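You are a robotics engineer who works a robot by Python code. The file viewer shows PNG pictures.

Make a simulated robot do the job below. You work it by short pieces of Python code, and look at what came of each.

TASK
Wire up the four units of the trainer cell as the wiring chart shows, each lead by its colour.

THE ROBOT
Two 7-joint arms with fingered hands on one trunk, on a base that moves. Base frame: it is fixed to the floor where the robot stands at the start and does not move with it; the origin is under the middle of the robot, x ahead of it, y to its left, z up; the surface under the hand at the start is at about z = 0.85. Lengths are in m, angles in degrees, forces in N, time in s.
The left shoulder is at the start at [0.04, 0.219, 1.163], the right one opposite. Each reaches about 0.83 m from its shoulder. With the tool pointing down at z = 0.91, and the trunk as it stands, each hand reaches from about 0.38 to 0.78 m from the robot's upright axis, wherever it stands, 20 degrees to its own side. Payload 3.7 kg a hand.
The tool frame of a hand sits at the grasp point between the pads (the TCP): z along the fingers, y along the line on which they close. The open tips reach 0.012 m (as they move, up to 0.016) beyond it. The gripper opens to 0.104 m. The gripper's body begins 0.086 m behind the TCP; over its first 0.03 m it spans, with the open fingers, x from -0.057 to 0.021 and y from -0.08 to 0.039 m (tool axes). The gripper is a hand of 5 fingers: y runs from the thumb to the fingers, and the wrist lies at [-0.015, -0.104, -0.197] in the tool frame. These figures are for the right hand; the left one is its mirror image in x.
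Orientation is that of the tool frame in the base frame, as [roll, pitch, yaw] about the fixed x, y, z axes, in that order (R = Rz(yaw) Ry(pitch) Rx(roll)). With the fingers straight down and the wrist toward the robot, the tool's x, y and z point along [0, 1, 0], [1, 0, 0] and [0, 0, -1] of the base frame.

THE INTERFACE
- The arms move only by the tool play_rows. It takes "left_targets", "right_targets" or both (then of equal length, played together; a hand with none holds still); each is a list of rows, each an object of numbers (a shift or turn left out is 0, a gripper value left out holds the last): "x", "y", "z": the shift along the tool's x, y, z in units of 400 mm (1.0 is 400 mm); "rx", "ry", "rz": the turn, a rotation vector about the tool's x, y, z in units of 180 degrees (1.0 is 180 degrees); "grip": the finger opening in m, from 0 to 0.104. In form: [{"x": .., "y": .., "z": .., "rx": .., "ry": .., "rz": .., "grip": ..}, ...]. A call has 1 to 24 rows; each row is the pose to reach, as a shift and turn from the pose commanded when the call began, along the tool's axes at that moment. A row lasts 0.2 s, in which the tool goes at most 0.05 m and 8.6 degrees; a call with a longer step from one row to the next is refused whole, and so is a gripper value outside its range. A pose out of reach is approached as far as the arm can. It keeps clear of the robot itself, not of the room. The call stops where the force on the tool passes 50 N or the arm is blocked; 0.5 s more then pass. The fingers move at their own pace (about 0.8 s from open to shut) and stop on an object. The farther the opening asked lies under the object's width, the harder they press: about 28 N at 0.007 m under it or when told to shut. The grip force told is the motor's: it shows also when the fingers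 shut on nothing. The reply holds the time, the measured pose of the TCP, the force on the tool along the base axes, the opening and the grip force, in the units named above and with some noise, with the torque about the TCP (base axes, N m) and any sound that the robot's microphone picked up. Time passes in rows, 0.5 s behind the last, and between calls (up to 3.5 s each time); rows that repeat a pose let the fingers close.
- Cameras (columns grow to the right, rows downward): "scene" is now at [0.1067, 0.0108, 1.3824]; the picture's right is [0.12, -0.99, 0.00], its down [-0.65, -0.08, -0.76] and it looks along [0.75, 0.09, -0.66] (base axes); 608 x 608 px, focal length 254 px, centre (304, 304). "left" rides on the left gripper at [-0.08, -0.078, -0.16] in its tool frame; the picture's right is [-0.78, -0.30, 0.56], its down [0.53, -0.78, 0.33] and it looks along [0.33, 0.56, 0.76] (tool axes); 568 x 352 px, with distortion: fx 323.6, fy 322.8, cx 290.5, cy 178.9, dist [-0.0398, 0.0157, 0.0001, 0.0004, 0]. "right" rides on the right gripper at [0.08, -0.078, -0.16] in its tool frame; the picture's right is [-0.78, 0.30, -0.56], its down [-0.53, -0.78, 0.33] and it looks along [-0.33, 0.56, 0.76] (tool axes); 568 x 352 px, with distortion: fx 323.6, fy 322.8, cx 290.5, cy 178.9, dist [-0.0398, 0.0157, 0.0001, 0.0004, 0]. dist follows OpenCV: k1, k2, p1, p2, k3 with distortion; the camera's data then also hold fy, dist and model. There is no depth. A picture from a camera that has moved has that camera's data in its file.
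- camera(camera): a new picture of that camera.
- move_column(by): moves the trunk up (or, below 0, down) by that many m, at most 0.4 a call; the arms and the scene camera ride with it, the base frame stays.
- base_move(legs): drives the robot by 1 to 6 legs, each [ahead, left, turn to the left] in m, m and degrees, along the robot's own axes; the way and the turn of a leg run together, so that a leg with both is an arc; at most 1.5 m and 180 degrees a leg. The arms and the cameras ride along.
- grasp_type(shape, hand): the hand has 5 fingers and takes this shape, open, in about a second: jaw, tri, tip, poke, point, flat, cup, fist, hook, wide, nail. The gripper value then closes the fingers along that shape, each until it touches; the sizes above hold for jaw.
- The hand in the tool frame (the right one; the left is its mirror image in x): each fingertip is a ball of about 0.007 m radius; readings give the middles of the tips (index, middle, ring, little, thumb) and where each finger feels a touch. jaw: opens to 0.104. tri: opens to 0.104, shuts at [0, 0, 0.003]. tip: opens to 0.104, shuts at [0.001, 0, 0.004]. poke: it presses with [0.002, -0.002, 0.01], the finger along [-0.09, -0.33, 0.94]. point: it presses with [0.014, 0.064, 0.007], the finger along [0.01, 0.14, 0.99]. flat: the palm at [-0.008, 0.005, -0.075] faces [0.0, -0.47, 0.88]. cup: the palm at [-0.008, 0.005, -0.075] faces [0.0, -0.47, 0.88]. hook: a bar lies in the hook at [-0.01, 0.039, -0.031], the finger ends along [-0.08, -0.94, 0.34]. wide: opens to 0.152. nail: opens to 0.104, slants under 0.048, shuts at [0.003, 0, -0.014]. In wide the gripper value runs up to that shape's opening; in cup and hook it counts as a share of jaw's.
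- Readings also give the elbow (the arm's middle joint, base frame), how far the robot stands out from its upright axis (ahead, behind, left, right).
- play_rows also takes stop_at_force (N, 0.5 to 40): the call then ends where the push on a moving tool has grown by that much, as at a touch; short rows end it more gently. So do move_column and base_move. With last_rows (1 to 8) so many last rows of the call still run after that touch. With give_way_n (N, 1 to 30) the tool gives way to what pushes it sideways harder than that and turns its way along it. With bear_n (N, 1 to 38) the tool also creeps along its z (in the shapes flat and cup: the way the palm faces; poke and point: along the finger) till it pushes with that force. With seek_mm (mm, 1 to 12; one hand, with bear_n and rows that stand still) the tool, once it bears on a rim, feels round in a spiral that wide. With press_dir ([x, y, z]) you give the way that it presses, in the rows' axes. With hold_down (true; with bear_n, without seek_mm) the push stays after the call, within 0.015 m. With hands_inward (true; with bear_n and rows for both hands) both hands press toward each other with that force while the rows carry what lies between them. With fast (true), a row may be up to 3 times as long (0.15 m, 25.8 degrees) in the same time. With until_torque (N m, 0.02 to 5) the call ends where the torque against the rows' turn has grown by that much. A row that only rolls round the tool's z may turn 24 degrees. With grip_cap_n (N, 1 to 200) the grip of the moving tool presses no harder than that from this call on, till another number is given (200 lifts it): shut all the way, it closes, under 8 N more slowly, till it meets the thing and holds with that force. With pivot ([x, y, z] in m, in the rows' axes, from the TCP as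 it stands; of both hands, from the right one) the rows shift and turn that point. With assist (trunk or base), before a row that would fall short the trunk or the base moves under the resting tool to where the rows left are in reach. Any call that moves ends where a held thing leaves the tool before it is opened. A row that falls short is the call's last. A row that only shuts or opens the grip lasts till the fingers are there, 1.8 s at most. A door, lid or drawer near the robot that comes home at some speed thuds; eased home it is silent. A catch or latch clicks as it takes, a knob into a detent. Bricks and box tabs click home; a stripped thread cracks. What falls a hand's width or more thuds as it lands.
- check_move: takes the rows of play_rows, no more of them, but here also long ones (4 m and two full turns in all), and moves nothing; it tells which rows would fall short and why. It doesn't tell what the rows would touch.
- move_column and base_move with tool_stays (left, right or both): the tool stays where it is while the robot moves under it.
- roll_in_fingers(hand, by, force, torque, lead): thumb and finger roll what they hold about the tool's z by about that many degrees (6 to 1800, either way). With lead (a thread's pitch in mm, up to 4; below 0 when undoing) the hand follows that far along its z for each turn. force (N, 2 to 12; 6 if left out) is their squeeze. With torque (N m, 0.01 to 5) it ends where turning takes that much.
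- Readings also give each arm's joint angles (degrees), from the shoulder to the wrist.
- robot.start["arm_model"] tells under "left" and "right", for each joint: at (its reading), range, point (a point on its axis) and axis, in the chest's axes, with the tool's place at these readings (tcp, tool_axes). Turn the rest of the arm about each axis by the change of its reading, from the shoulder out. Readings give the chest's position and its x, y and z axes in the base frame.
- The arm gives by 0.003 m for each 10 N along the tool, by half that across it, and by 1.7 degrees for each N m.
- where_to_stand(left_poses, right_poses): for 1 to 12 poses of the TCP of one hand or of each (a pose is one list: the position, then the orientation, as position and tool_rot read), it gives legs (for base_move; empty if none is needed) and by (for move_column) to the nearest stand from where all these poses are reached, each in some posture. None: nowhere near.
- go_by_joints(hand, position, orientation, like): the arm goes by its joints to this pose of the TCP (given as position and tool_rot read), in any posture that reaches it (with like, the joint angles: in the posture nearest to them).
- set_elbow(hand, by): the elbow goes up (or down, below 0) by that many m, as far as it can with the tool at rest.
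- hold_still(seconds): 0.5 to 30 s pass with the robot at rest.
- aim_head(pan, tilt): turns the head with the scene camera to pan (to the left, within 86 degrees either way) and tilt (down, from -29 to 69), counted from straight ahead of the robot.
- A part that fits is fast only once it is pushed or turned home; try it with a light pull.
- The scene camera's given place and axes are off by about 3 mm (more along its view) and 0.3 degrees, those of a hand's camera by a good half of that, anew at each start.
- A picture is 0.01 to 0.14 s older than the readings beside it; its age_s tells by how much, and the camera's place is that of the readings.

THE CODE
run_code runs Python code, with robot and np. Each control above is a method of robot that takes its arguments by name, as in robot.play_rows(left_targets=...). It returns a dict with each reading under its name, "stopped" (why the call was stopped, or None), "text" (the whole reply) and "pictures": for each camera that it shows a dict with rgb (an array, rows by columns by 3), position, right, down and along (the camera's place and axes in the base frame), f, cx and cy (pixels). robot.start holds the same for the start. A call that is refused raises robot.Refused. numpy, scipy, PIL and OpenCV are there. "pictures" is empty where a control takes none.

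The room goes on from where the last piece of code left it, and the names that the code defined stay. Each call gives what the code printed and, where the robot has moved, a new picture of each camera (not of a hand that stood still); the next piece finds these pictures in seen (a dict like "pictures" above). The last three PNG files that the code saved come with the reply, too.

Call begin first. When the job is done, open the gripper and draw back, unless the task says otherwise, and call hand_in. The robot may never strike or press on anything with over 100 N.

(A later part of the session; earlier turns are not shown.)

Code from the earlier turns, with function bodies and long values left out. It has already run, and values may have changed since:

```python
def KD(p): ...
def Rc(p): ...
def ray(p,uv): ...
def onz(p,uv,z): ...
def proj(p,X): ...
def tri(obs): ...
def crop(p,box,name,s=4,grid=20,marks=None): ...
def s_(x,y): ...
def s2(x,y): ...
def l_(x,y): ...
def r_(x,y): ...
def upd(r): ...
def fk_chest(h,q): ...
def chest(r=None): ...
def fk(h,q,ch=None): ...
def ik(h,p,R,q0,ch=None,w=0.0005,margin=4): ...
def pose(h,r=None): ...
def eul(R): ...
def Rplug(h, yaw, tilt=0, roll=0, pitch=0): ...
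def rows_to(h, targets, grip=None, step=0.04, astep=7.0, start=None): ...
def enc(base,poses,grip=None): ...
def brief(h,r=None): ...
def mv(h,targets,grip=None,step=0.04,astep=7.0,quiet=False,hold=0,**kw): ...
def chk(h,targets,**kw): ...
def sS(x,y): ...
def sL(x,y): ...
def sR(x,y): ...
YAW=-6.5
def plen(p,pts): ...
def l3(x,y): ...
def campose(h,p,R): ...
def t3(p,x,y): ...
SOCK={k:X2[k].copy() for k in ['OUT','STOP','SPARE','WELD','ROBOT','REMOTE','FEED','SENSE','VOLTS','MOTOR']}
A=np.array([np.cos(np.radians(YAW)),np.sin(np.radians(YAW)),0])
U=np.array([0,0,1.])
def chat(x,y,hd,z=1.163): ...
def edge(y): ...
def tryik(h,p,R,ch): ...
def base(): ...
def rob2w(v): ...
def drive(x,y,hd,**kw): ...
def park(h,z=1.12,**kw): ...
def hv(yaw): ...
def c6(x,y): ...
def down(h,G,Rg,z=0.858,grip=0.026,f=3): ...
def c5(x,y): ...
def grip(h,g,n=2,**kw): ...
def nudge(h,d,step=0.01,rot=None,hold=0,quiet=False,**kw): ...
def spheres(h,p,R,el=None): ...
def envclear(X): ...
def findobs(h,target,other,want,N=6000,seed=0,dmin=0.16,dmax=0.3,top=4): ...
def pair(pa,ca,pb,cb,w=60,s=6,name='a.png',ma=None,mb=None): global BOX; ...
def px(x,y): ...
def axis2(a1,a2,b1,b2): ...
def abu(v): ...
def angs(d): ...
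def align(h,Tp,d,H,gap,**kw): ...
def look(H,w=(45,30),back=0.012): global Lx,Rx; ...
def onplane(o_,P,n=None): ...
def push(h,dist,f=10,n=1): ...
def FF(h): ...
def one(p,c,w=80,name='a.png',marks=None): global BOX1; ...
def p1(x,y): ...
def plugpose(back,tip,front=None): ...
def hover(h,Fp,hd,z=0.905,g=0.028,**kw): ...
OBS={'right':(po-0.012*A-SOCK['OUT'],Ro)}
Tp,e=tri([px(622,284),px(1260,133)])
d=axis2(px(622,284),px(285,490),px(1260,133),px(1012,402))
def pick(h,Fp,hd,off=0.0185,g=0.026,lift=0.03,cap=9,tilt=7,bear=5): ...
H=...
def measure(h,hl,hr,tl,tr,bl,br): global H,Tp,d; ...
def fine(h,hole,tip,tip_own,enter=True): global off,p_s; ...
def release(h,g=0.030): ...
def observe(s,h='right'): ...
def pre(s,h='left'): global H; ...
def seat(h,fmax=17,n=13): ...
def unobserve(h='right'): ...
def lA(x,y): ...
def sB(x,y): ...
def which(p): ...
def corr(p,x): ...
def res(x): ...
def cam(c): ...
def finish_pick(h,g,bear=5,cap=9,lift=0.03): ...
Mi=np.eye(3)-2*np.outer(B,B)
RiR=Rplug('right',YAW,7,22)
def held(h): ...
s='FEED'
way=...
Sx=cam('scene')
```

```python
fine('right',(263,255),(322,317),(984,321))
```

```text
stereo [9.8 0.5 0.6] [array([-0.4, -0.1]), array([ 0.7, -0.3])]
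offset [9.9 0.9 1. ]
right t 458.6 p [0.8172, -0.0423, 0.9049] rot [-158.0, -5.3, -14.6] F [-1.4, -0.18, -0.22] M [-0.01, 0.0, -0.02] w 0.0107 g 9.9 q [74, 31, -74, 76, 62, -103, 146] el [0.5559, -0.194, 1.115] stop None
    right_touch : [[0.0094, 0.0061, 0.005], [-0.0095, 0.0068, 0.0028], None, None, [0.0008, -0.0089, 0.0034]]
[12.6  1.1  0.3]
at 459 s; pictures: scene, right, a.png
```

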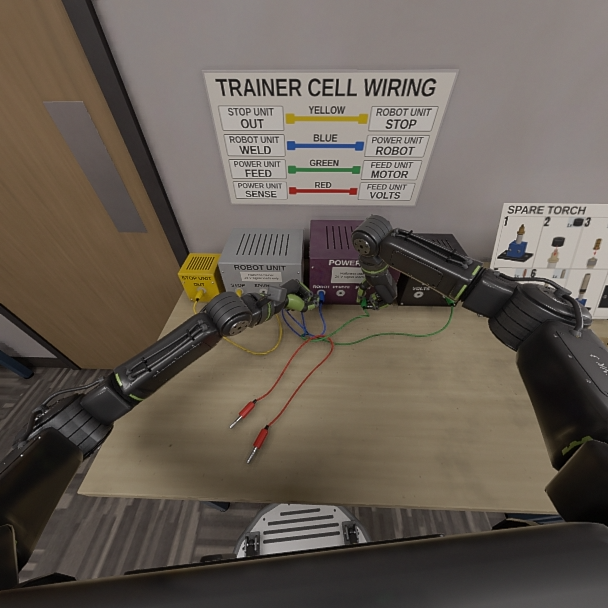

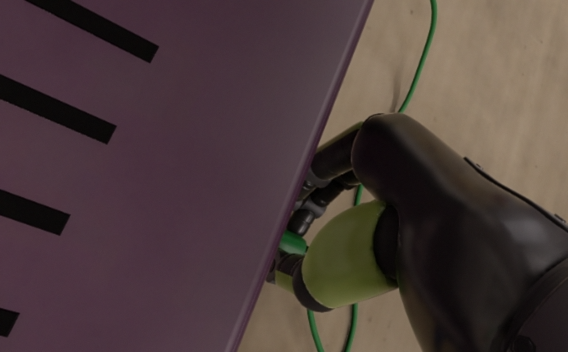

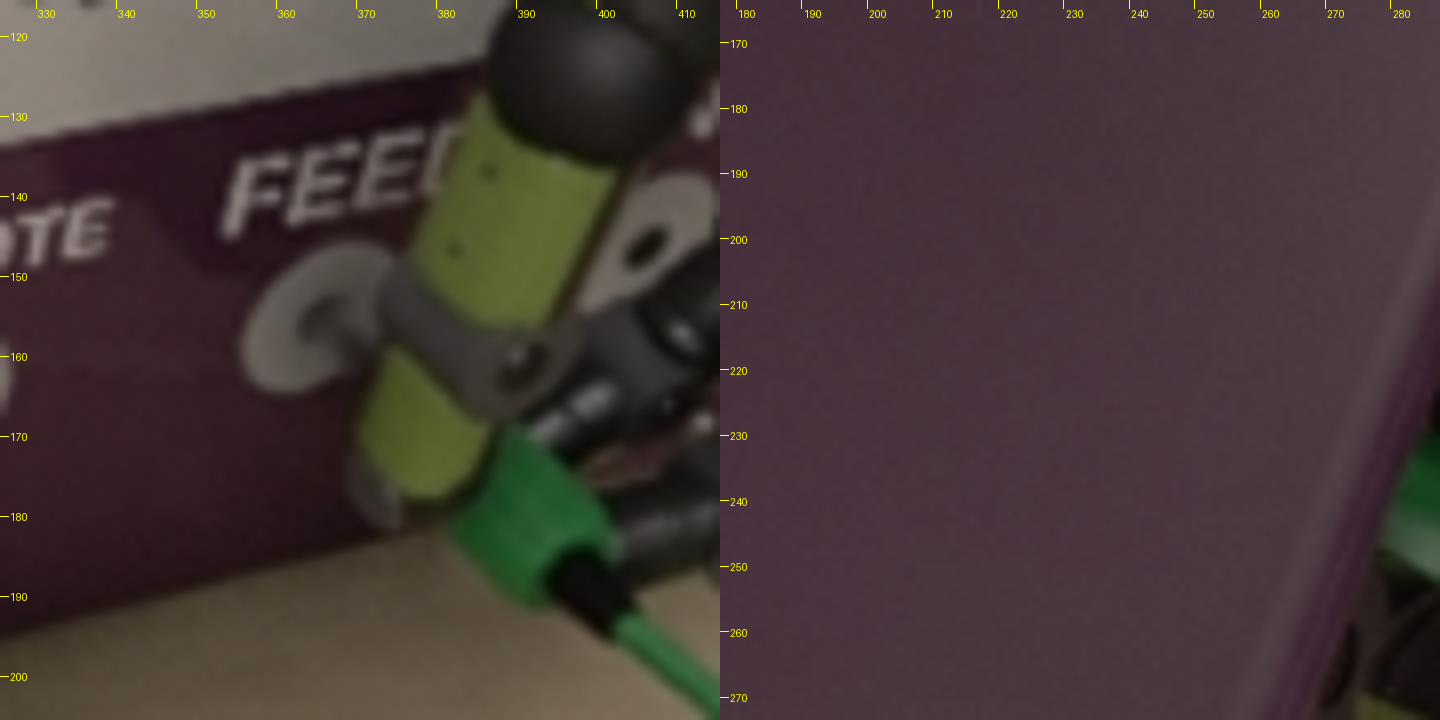

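```python
sn=seat('right')
if sn: release('right')
else: look(H,back=0.01,w=(45,55))
```

```text
right t 459.7 p [0.8175, -0.0419, 0.9052] rot [-157.8, -4.9, -14.6] F [-0.1, -0.27, 0.43] M [-0.01, -0.07, -0.01] w 0.009 g 24.2 q [74, 31, -74, 75, 62, -103, 146] el [0.5574, -0.1951, 1.1156] stop None
    right_touch : [[0.0065, 0.0057, 0.0052], [-0.0076, 0.0084, 0.0035], None, None, [-0.001, -0.0096, 0.0032]]
   tips [[0.0063, 0.0102, 0.004], [-0.0083, 0.0126, 0.003]] [-0.0012, -0.0131, 0.0028]
travel [16.5  1.4  0.4] F [-2.9359  0.2392  0.59  ] w 0.009 None None
travel [19.6  0.4  1. ] F [-2.3203  0.0476  0.38  ] w 0.0078 None None
travel [22.   0.5  0.3] F [-3.4322  0.0015  0.59  ] w 0.0077 None None
travel [23.8 -0.2  0.4] F [-6.4868 -0.3969  0.37  ] w 0.0076 None None
travel [24.8 -0.3  0.6] F [-10.6344  -0.4769   0.5   ] w 0.0075 None None
travel [29.5 -0.4  0.6] F [-9.2567 -0.2898  1.1   ] w 0.0071 None None
travel [30.9 -0.6  0.3] F [-10.1206  -0.5693   0.17  ] w 0.0071 None None
travel [33.7 -1.   1. ] F [-10.0278  -0.589    0.24  ] w 0.0071 None None
travel [36.4  0.2  1.2] F [-12.5354  -0.311    0.25  ] w 0.0071 None snap
travel [36.6  0.2  1.2] F [-16.8311  -0.3274   0.71  ] w 0.0071 None None
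snap True [[0.0077, 0.0054, 0.0056], [-0.0092, 0.0085, 0.0041], None, None, [-0.0019, -0.0089, 0.0042]]
right t 475.5 p [0.8385, -0.0452, 0.9054] rot [-158.1, -4.4, -13.8] F [-0.57, 0.37, 0.22] M [-0.02, -0.01, -0.03] w 0.0311 g 0.0 q [76, 28, -76, 68, 63, -101, 141] el [0.5687, -0.1816, 1.1208] stop None
   tips [[0.0074, 0.0218, 0.0048], [-0.01, 0.0223, 0.0043]] [0.0008, -0.0235, 0.0032]
right t 477.6 p [0.7674, -0.0495, 0.9574] rot [-157.9, -5.3, -14.6] F [-0.1, 0.0, 0.4] M [0.01, 0.02, 0.01] w 0.0311 g 0.0 q [80, 39, -77, 93, 72, -108, 155] el [0.5399, -0.2382, 1.1408] stop None
at 478 s; pictures: scene, right, a.png
```

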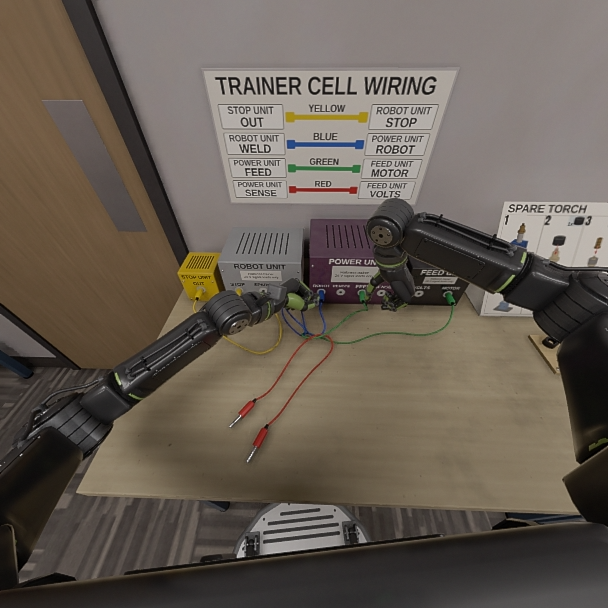

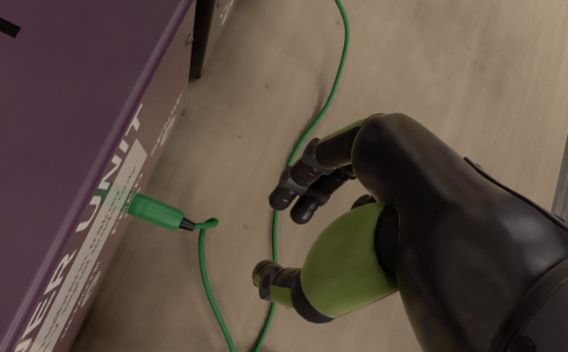

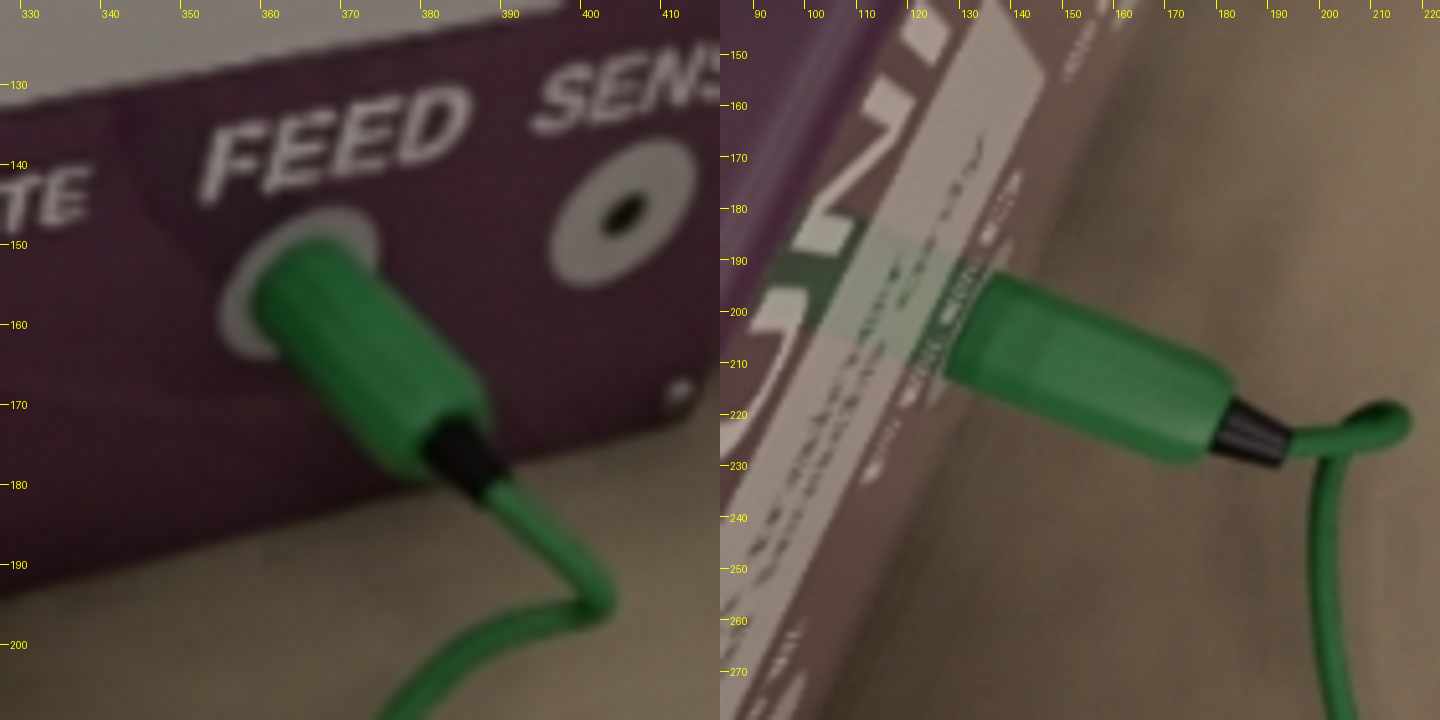

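```python
unobserve('left')
mv('left',(rob2w([0.38,0.36,1.08]),Rplug('left',base()[2]-100,0,0)))
mv('right',[(np.array([0.70,-0.04,0.99]),Rplug('right',15,7,15)),(np.array([0.65,0.0,0.97]),Rplug('right',85,7))],hold=1)
Sx=cam('scene');crop(Sx,(200,280,420,480),'b.png',5)
c=cam('right');one(c,proj(c,[0.72,0.09,0.855])[0],80)
```

```text
left t 480.4 p [0.6653, 0.3663, 1.0983] rot [-179.8, 10.1, 89.9] F [-1.2, 0.1, 0.0] M [-0.03, 0.02, -0.02] w 0.0001 g 0.1 q [73, 58, -44, 130, 72, -96, 65] el [0.4669, 0.6522, 1.1437] stop None
left t 481.9 p [0.6264, 0.5315, 1.0793] rot [179.9, 0.2, 80.1] F [0.0, -0.3, 0.1] M [0.01, 0.02, 0.0] w 0.0001 g 0.1 q [58, 96, -39, 127, 89, -69, 25] el [0.2771, 0.7067, 1.2093] stop None
right t 485.6 p [0.6489, 0.0011, 0.9714] rot [-180.0, -6.9, 85.1] F [-0.5, -0.3, -0.1] M [0.01, 0.0, 0.0] w 0.0311 g 0.0 q [81, 60, -85, 138, 49, -82, 88] el [0.4613, -0.3126, 1.1578] stop None
at 486 s; pictures: scene, right, left, b.png, a.png
```

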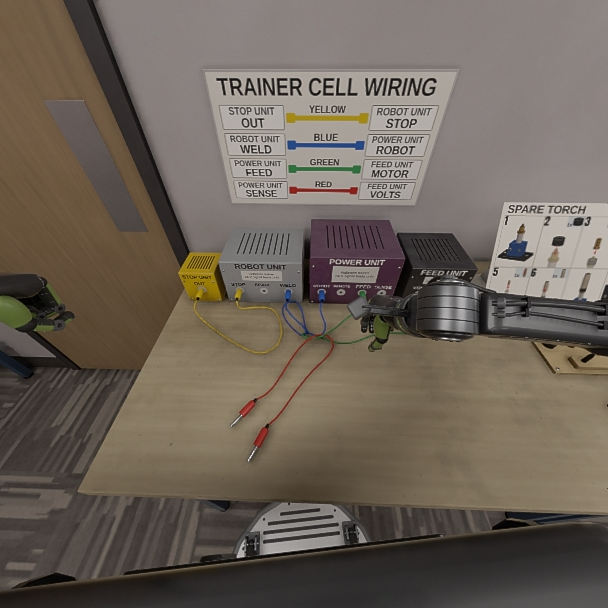

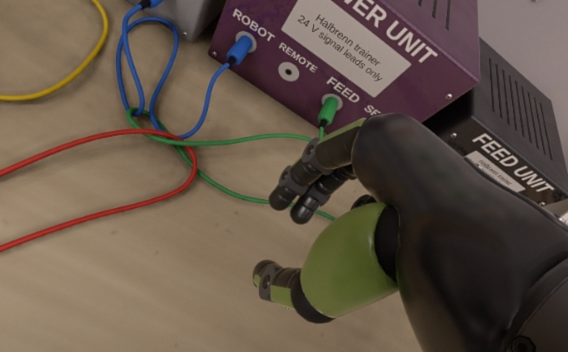

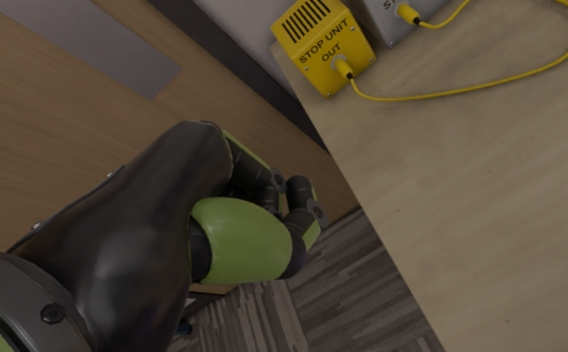

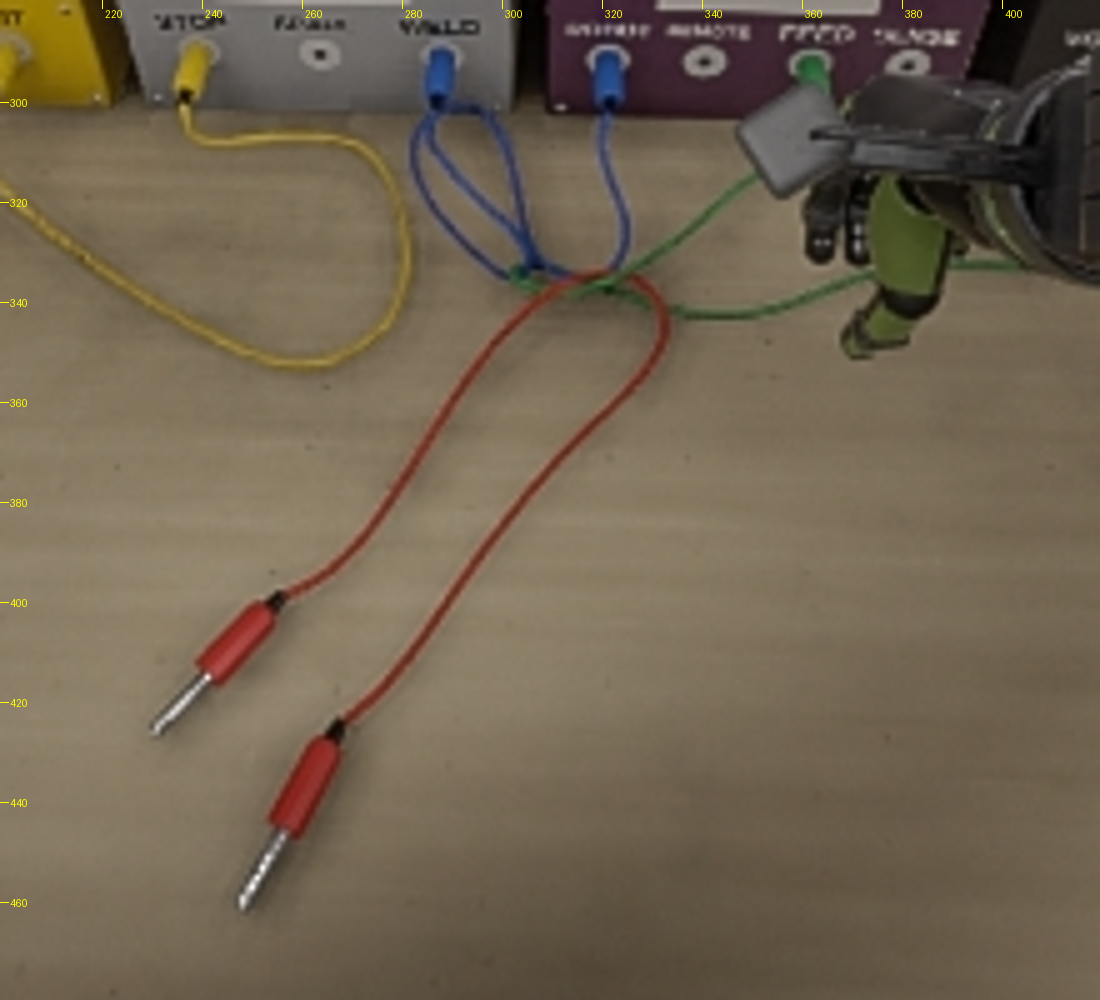

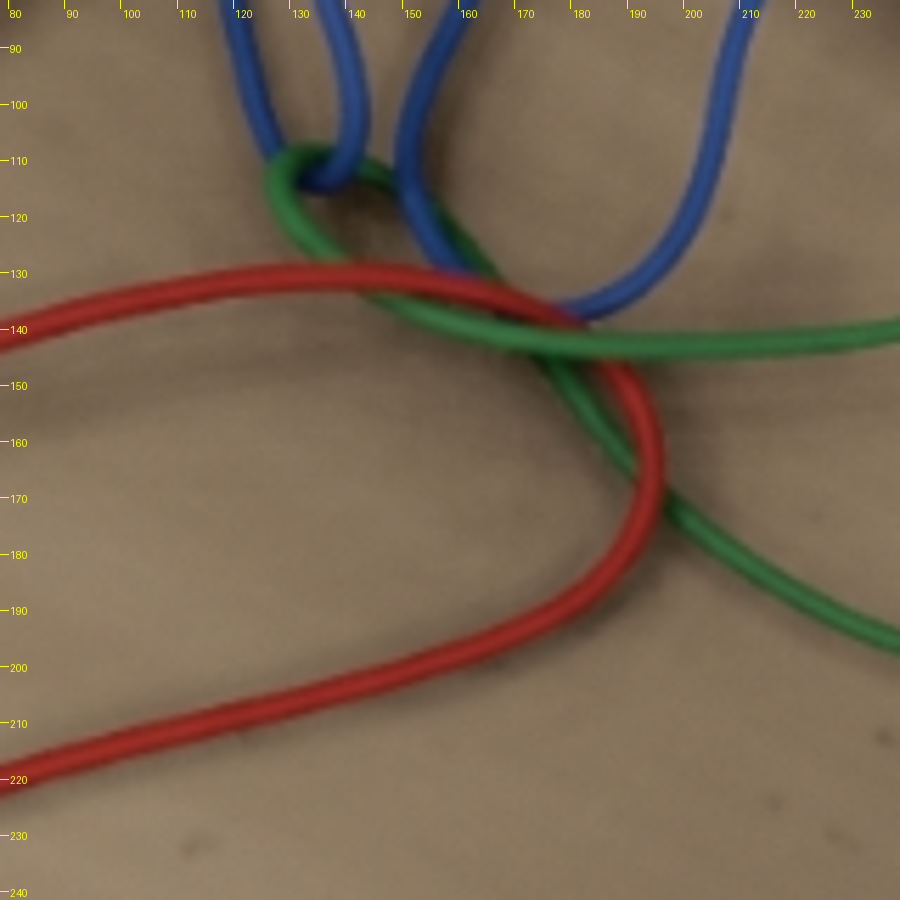

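```python
def sC(x,y): return (Sx,(200+x/5-.5,280+y/5-.5))
RA=plugpose(sC(330,741),sC(241,908),sC(287,830));RB=plugpose(sC(268,608),sC(153,734),sC(209,674))
drive(0.14,0.24,-3)
Fp,hd=RA
way=[(np.array([0.54,0.15,0.97]),Rplug('right',125,7)),(np.r_[(Fp-0.03*hv(hd))[:2],0.95],Rplug('right',hd,8))]
chk('right',way+[(Fp-0.017*hv(hd)+0.004*U,Rplug('right',hd,7))])
mv('right',way)
hover('right',Fp,hd)
```

```text
front [0.4991 0.241  0.858 ] hd 150.4 len 0.064
front [0.5608 0.2756 0.858 ] hd 137.8 len 0.0645
base [0.1418, 0.2421, -2.6] None 487.5
every row is in reach
right fingertips at the last pose, as now bent (base frame): [[0.519, 0.254, 0.86], [0.533, 0.246, 0.858], [0.539, 0.209, 0.916], [0.55, 0.202, 0.92], [0.504, 0.211, 0.86]]
right t 490.6 p [0.5269, 0.224, 0.9527] rot [180.0, -8.0, 150.5] F [-0.1, 0.0, 0.4] M [-0.02, 0.01, 0.02] w 0.0311 g 0.0 q [82, 38, -88, 116, 79, -52, 20] el [0.423, -0.168, 1.1502] stop None
right t 491.4 p [0.5254, 0.2248, 0.9018] rot [-179.9, -8.0, 150.5] F [-0.1, 0.2, 0.4] M [0.02, 0.01, 0.01] w 0.028 g 0.0 q [76, 37, -91, 115, 72, -49, 20] el [0.4188, -0.1648, 1.1218] stop None
at 491 s; pictures: scene, right, left, a.png
```

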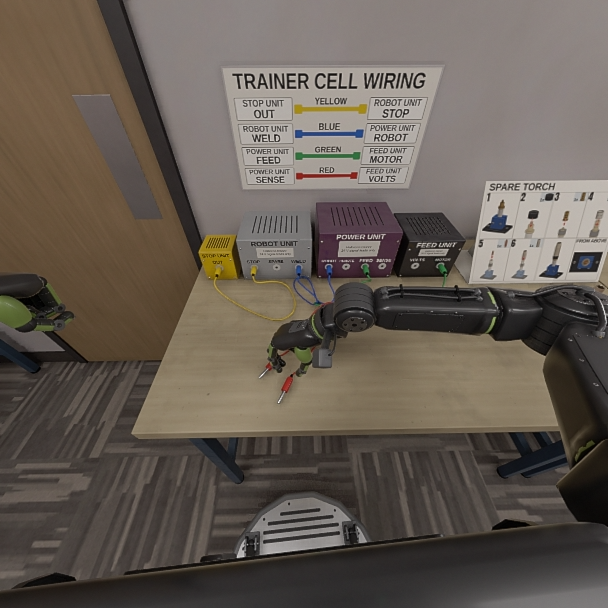

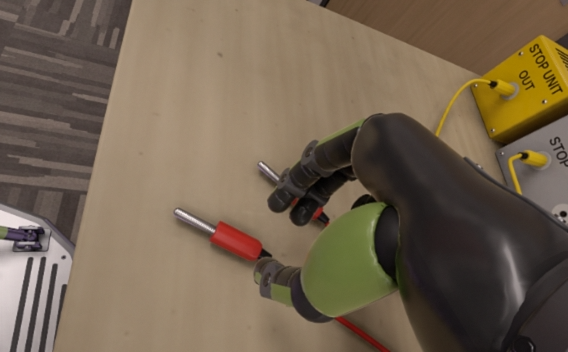

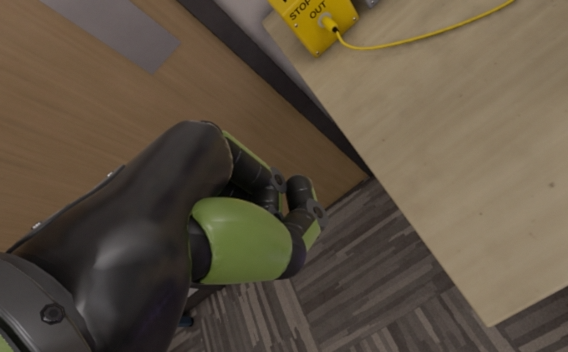

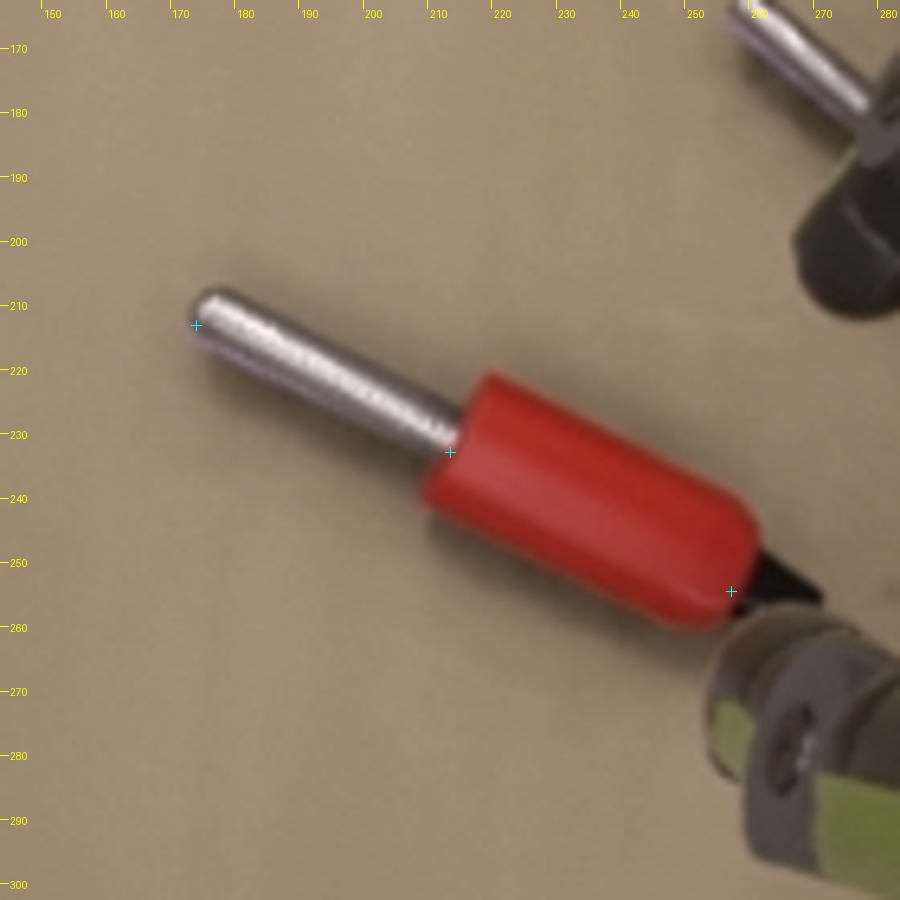

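```python
Fp,hd=plugpose(p1(743,578),p1(191,307),p1(456,434))
pick('right',Fp,hd,off=0.0172,cap=10)
if held('right'):
    r=mv('right',[(np.array([0.53,0.17,0.915]),Rplug('right',120,7)),(np.array([0.55,0.12,0.92]),Rplug('right',70,7,8))],step=0.02,astep=6)
if held('right'):
    drive(0.25,0.09,-6.5);brief('right')
```

```text
front [0.4999 0.243  0.858 ] hd 150.8 len 0.0651
xy err [-0.0005 -0.0015  0.    ]
right t 494.6 p [0.5153, 0.2354, 0.863] rot [179.6, -7.1, 150.5] F [0.3, -0.2, 2.6] M [-0.03, -0.04, -0.03] w 0.0277 g 0.0 q [71, 35, -93, 115, 63, -46, 23] el [0.4168, -0.1594, 1.0965] stop stopped in row 9 (right hand): the force on the tool changed by as much as was asked; the commanded pose now lies on the row's line, as far along as the tool got
    right_touch : [None, [-0.0132, 0.017, 0.0107], None, None, None]
    stopped in row 9 (right hand) : the force on the tool changed by as much as was asked; the commanded pose now lies on the row's line, as far along as the tool got
right t 497.3 p [0.5131, 0.2359, 0.8616] rot [179.4, -7.0, 150.6] F [0.73, 0.59, 4.31] M [0.02, -0.05, -0.01] w 0.0113 g 9.8 q [71, 35, -93, 115, 62, -46, 23] el [0.4156, -0.1579, 1.0942] stop None
    right_touch : [[0.009, 0.0065, 0.0041], [-0.0111, 0.009, 0.0062], None, None, [0.0005, -0.0079, 0.0028]]
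right t 498.8 p [0.5137, 0.2345, 0.8902] rot [179.8, -7.0, 150.5] F [-0.3, -0.6, 0.3] M [-0.01, 0.02, -0.04] w 0.0107 g 10.1 q [74, 36, -91, 117, 66, -49, 24] el [0.4222, -0.1581, 1.1085] stop None
    right_touch : [[0.0094, 0.0077, 0.0052], [-0.0088, 0.0078, 0.0031], None, None, [0.0, -0.0072, 0.0034]]
[[0.0085, 0.0127, 0.0039], [-0.0095, 0.0136, 0.003], [-0.0245, -0.004, -0.0657], [-0.0375, -0.0065, -0.0713], [-0.0004, -0.0127, 0.0032]]
right t 502.3 p [0.5495, 0.1196, 0.9192] rot [-172.1, -6.9, 69.0] F [0.1, -0.5, -0.4] M [0.01, -0.02, -0.04] w 0.0116 g 10.1 q [71, 40, -81, 126, 46, -96, 102] el [0.4036, -0.1776, 1.1036] stop None
    right_touch : [[0.0087, 0.0076, 0.0032], [-0.008, 0.007, 0.002], None, None, [0.0004, -0.0083, 0.0035]]
base [0.242, 0.0841, -6.3] None 504.4
right t 504.4 p [0.6438, -0.0641, 0.9191] rot [-171.8, -6.9, 65.3] F [0.1, 0.6, 0.4] M [-0.02, -0.03, 0.01] w 0.0116 g 10.2 q [71, 40, -81, 126, 46, -95, 102] el [0.4811, -0.3487, 1.101] stop None
    right_touch : [[0.0075, 0.0064, 0.0038], [-0.0081, 0.0071, 0.003], None, None, [-0.0001, -0.0082, 0.0031]]
at 504 s; pictures: scene, right, left, a.png
```

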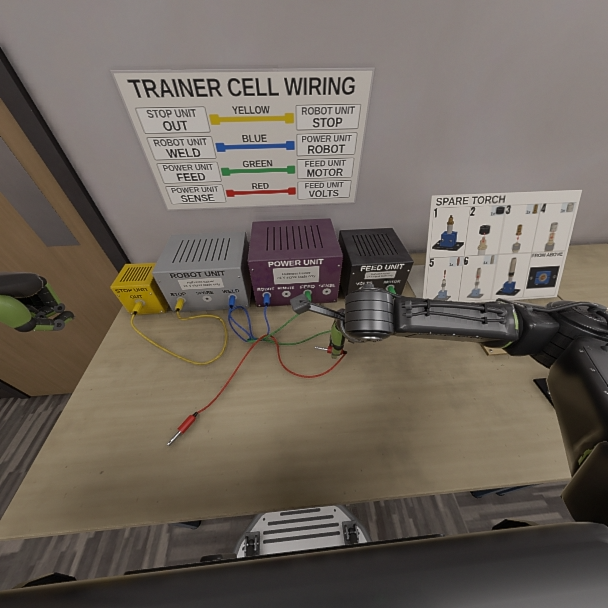

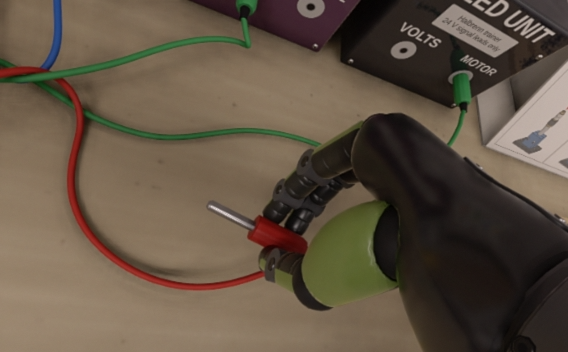

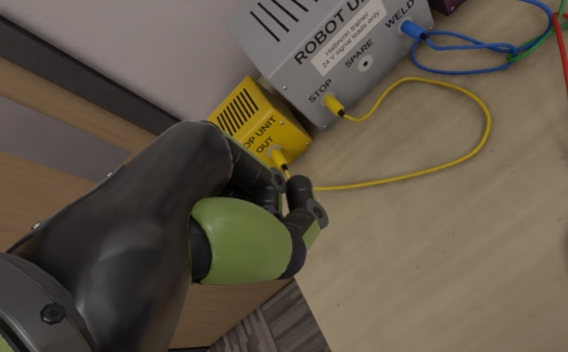

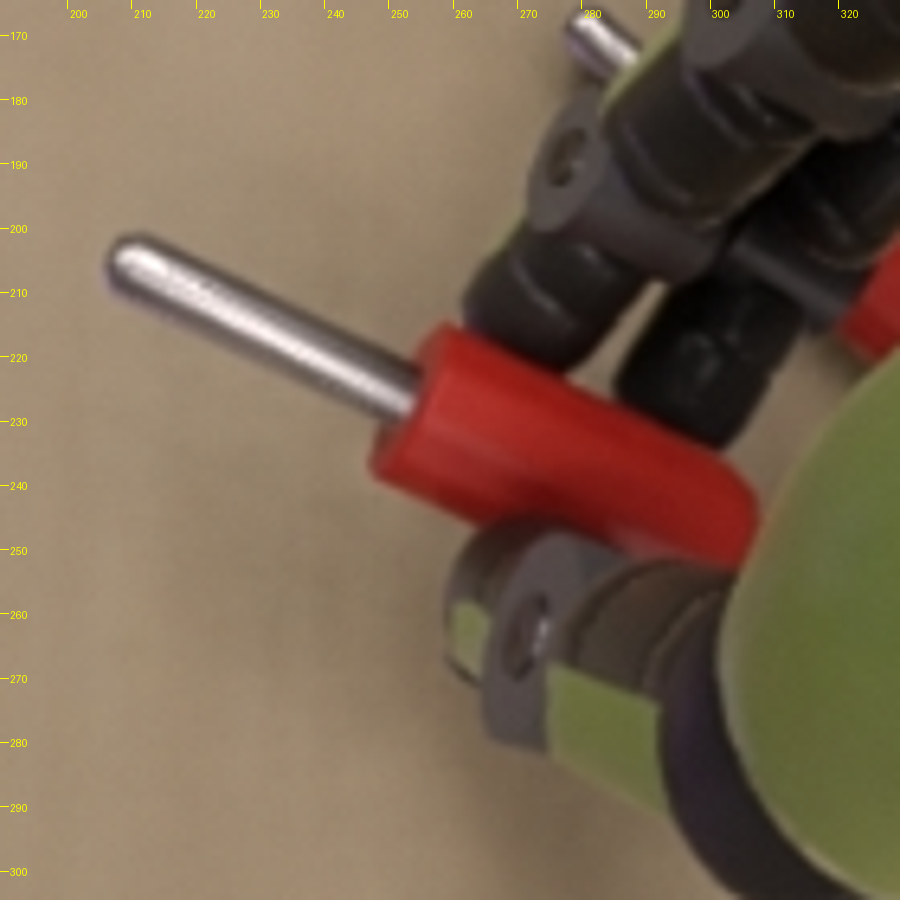

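```python
s='VOLTS'
RiV=Rplug('right',YAW,7,15)
way=[(np.array([0.69,-0.14,0.92]),Rplug('right',20,7,14)),(np.array([0.735,-0.205,0.915]),RiV),(SOCK[s]-0.095*A+0.008*U,RiV)]
chk('right',way+[(SOCK[s]-0.015*A,RiV)])
r=mv('right',way,step=0.02,astep=6,stop_at_force=3,hold=1)
if held('right') and not r['stopped']:
    mv('left',(np.array([0.64,0.25,1.06]),Rplug('left',-100,15)),quiet=True)
    observe(s,'left');pre(s,'right')
```

```text
every row is in reach
right fingertips at the last pose, as now bent (base frame): [[0.835, -0.212, 0.893], [0.819, -0.211, 0.891], [0.793, -0.209, 0.961], [0.781, -0.207, 0.965], [0.829, -0.186, 0.9]]
right t 512.5 p [0.7474, -0.1912, 0.9075] rot [-165.0, -6.7, -8.2] F [0.2, 0.3, -0.4] M [-0.01, -0.01, -0.01] w 0.0112 g 9.6 q [74, 36, -78, 90, 59, -106, 143] el [0.4968, -0.3363, 1.1157] stop None
    right_touch : [[0.0088, 0.0067, 0.0049], [-0.0078, 0.007, 0.0032], None, None, [-0.0006, -0.0078, 0.0028]]
left t 517.4 p [0.7498, -0.0596, 0.9398] rot [164.5, 42.8, 67.5] F [0.6, -0.3, -1.1] M [0.0, 0.02, -0.02] w 0.0001 g 0.0 q [46, 22, -60, 102, 26, -46, 77] el [0.5426, 0.3761, 0.9815] stop None
    right_touch : [[0.0091, 0.0067, 0.0048], [-0.0076, 0.0073, 0.0024], None, None, [0.0003, -0.008, 0.004]]
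at 517 s; pictures: scene, right, left, a.png
```

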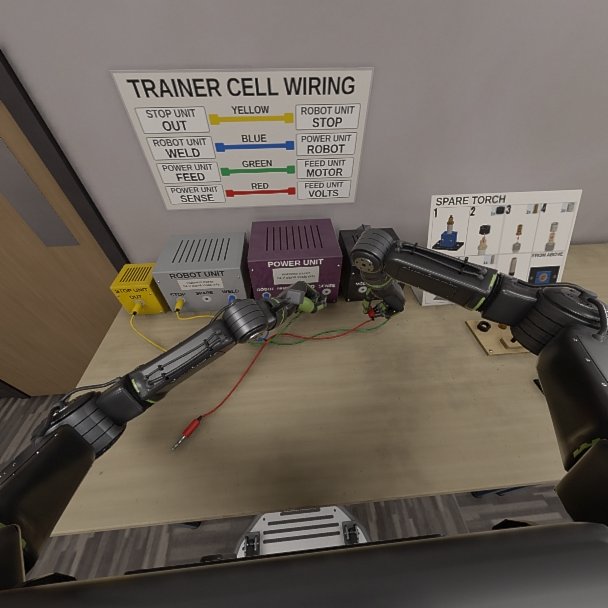

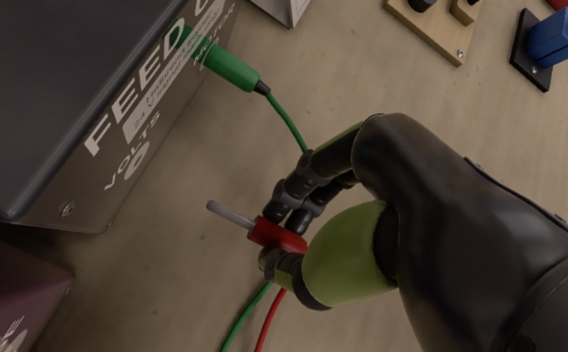

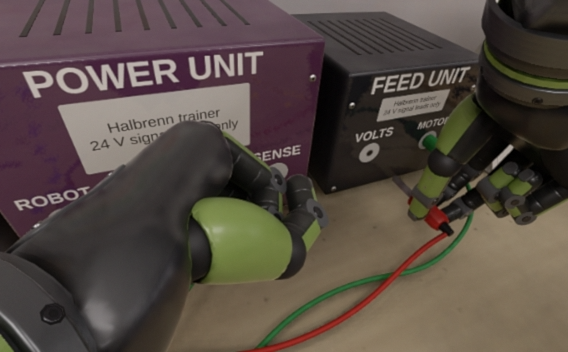

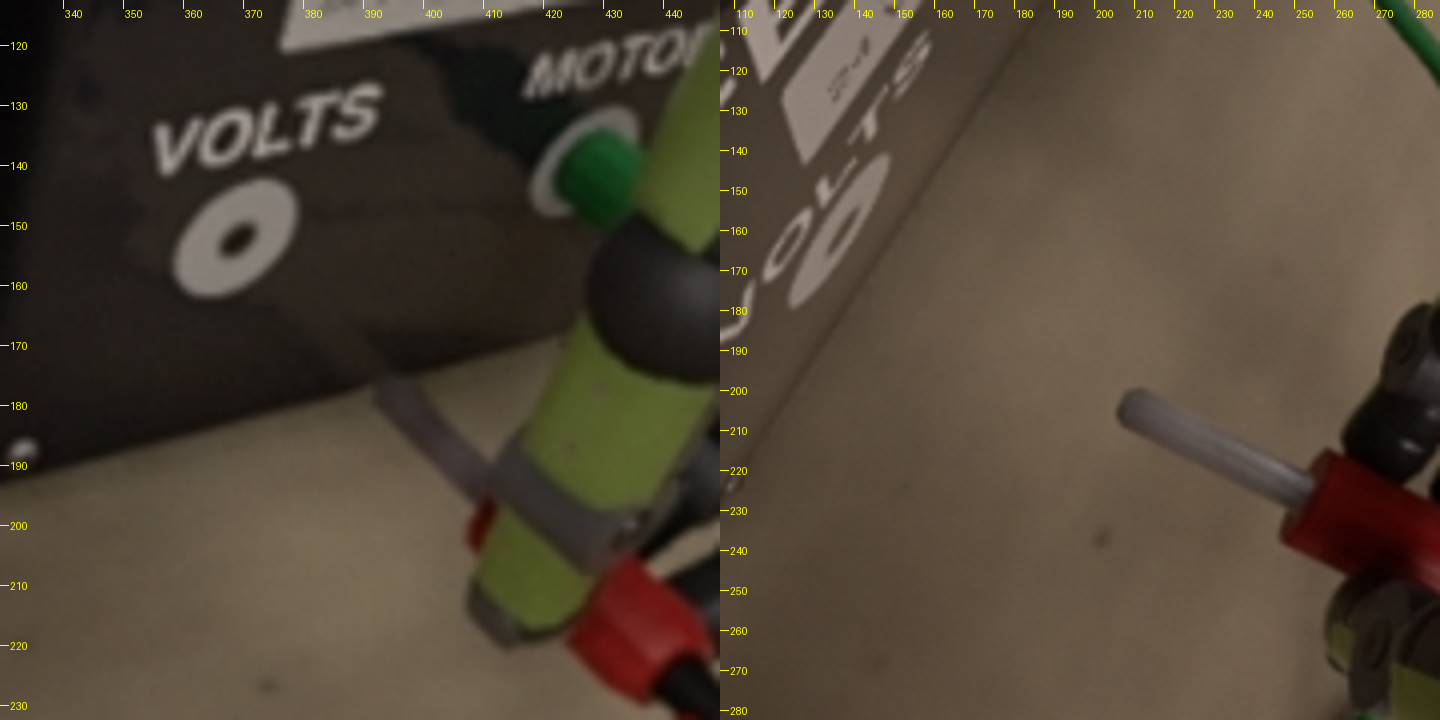

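```python
measure('right',(238,240),(840,232),(393,393),(1137,409),(480,482),(1303,493))
TIPOWN=px(1137,409)[1];print(TIPOWN)
align('right',Tp,d,H,0.010)
look(H,back=0.018,w=(35,50))
p_,box,s_k=BOX[1];print('own tip in crop',720+(TIPOWN[0]+.5-box[0])*s_k,(TIPOWN[1]+.5-box[1])*s_k)
```

```text
hole [ 0.8385 -0.2035  0.8975] [array([-0.7, -0.2]), array([ 1.4, -0.3])]
tip [ 0.7923 -0.1948  0.9017] [array([-0.2, -0. ]), array([ 0.3, -0.1])] [46.9 -3.4 -4.2]
(np.float64(-5.2), np.float64(1.7))
in tool [ 0.0441 -0.0015  0.0116] [ 0.9948 -0.028   0.0984]
(np.float64(210.75), np.float64(204.75))
right t 519.5 p [0.7841, -0.1971, 0.9042] rot [-164.9, -5.5, -9.9] F [-1.8, 0.4, -1.1] M [-0.01, -0.02, 0.03] w 0.0112 g 9.8 q [76, 31, -78, 78, 58, -104, 137] el [0.5139, -0.31, 1.1171] stop None
    right_touch : [[0.0094, 0.0078, 0.005], [-0.0091, 0.0067, 0.0029], None, None, [0.0005, -0.0086, 0.0034]]
own tip in crop 988.2 325.8
at 519 s; pictures: scene, right, a.png
```

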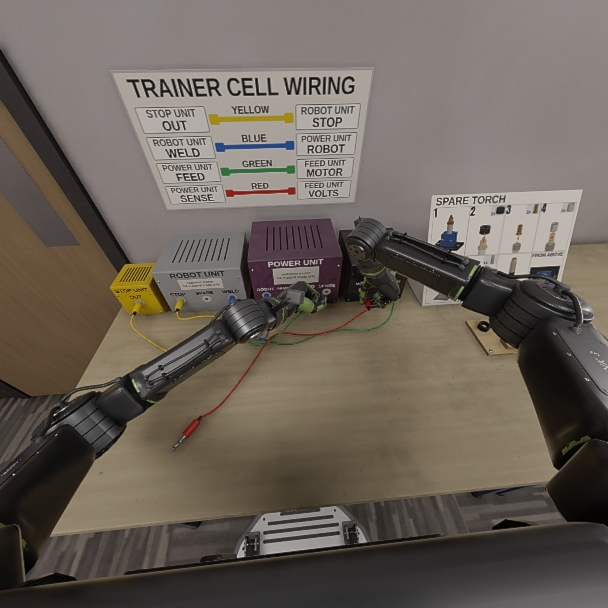

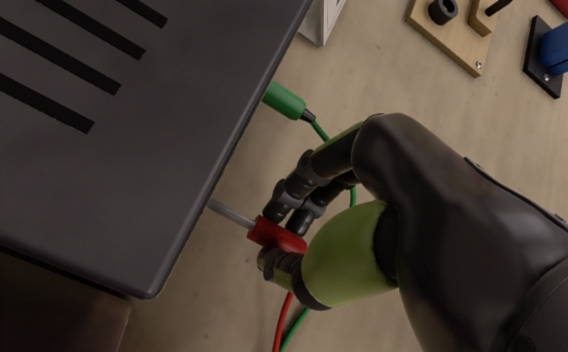

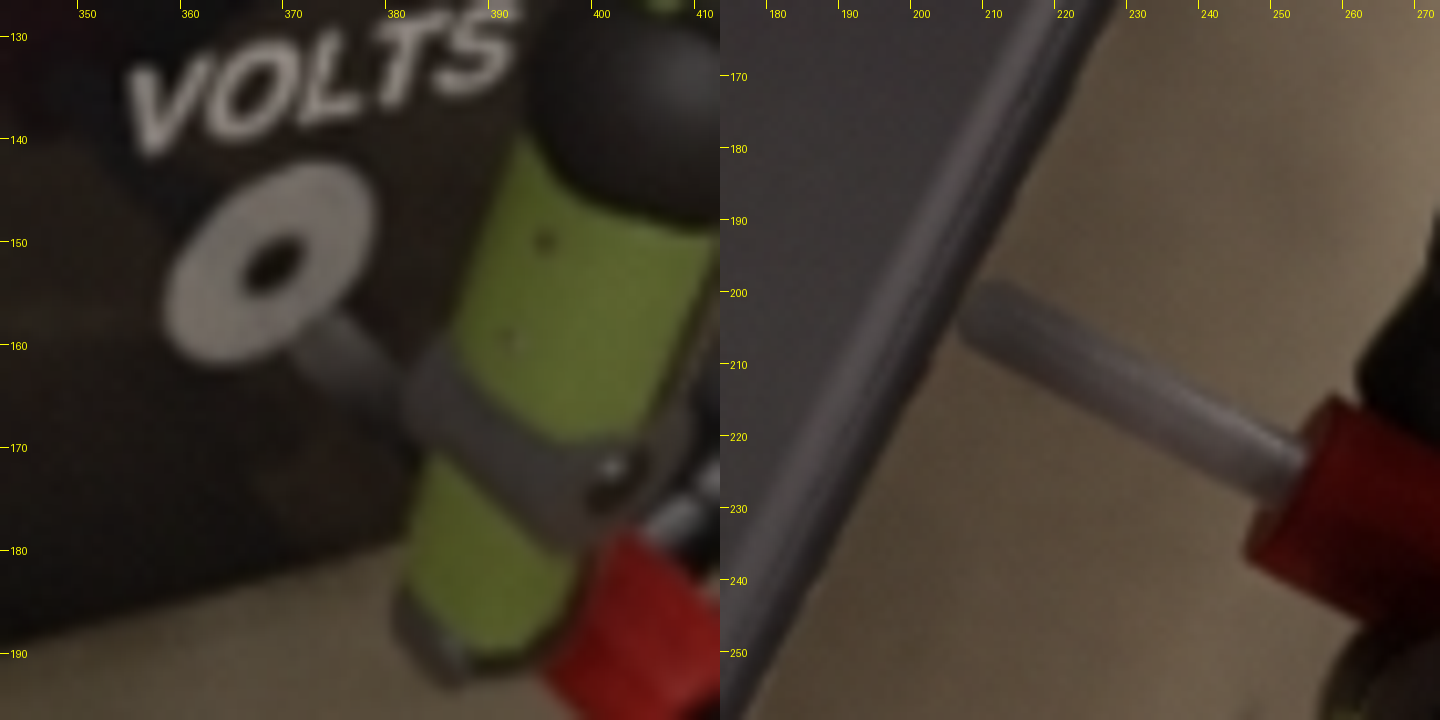

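```python
fine('right',(274,267),(326,348),(994,315))
```

```text
stereo [10.1  1.2  3.5] [array([-0.3, -0. ]), array([ 0.4, -0.2])]
offset [10.   0.3  3. ]
right t 522.3 p [0.8005, -0.1995, 0.9061] rot [-164.8, -5.1, -9.6] F [-2.45, -1.09, -1.04] M [-0.01, 0.04, -0.06] w 0.012 g 10.0 q [76, 28, -78, 72, 58, -103, 134] el [0.5231, -0.3001, 1.1206] stop None
    right_touch : [[0.0085, 0.0071, 0.0051], [-0.0077, 0.008, 0.0033], None, None, [0.0006, -0.0091, 0.003]]
[13.2 -0.4 -0.2]
at 522 s; pictures: scene, right, a.png
```

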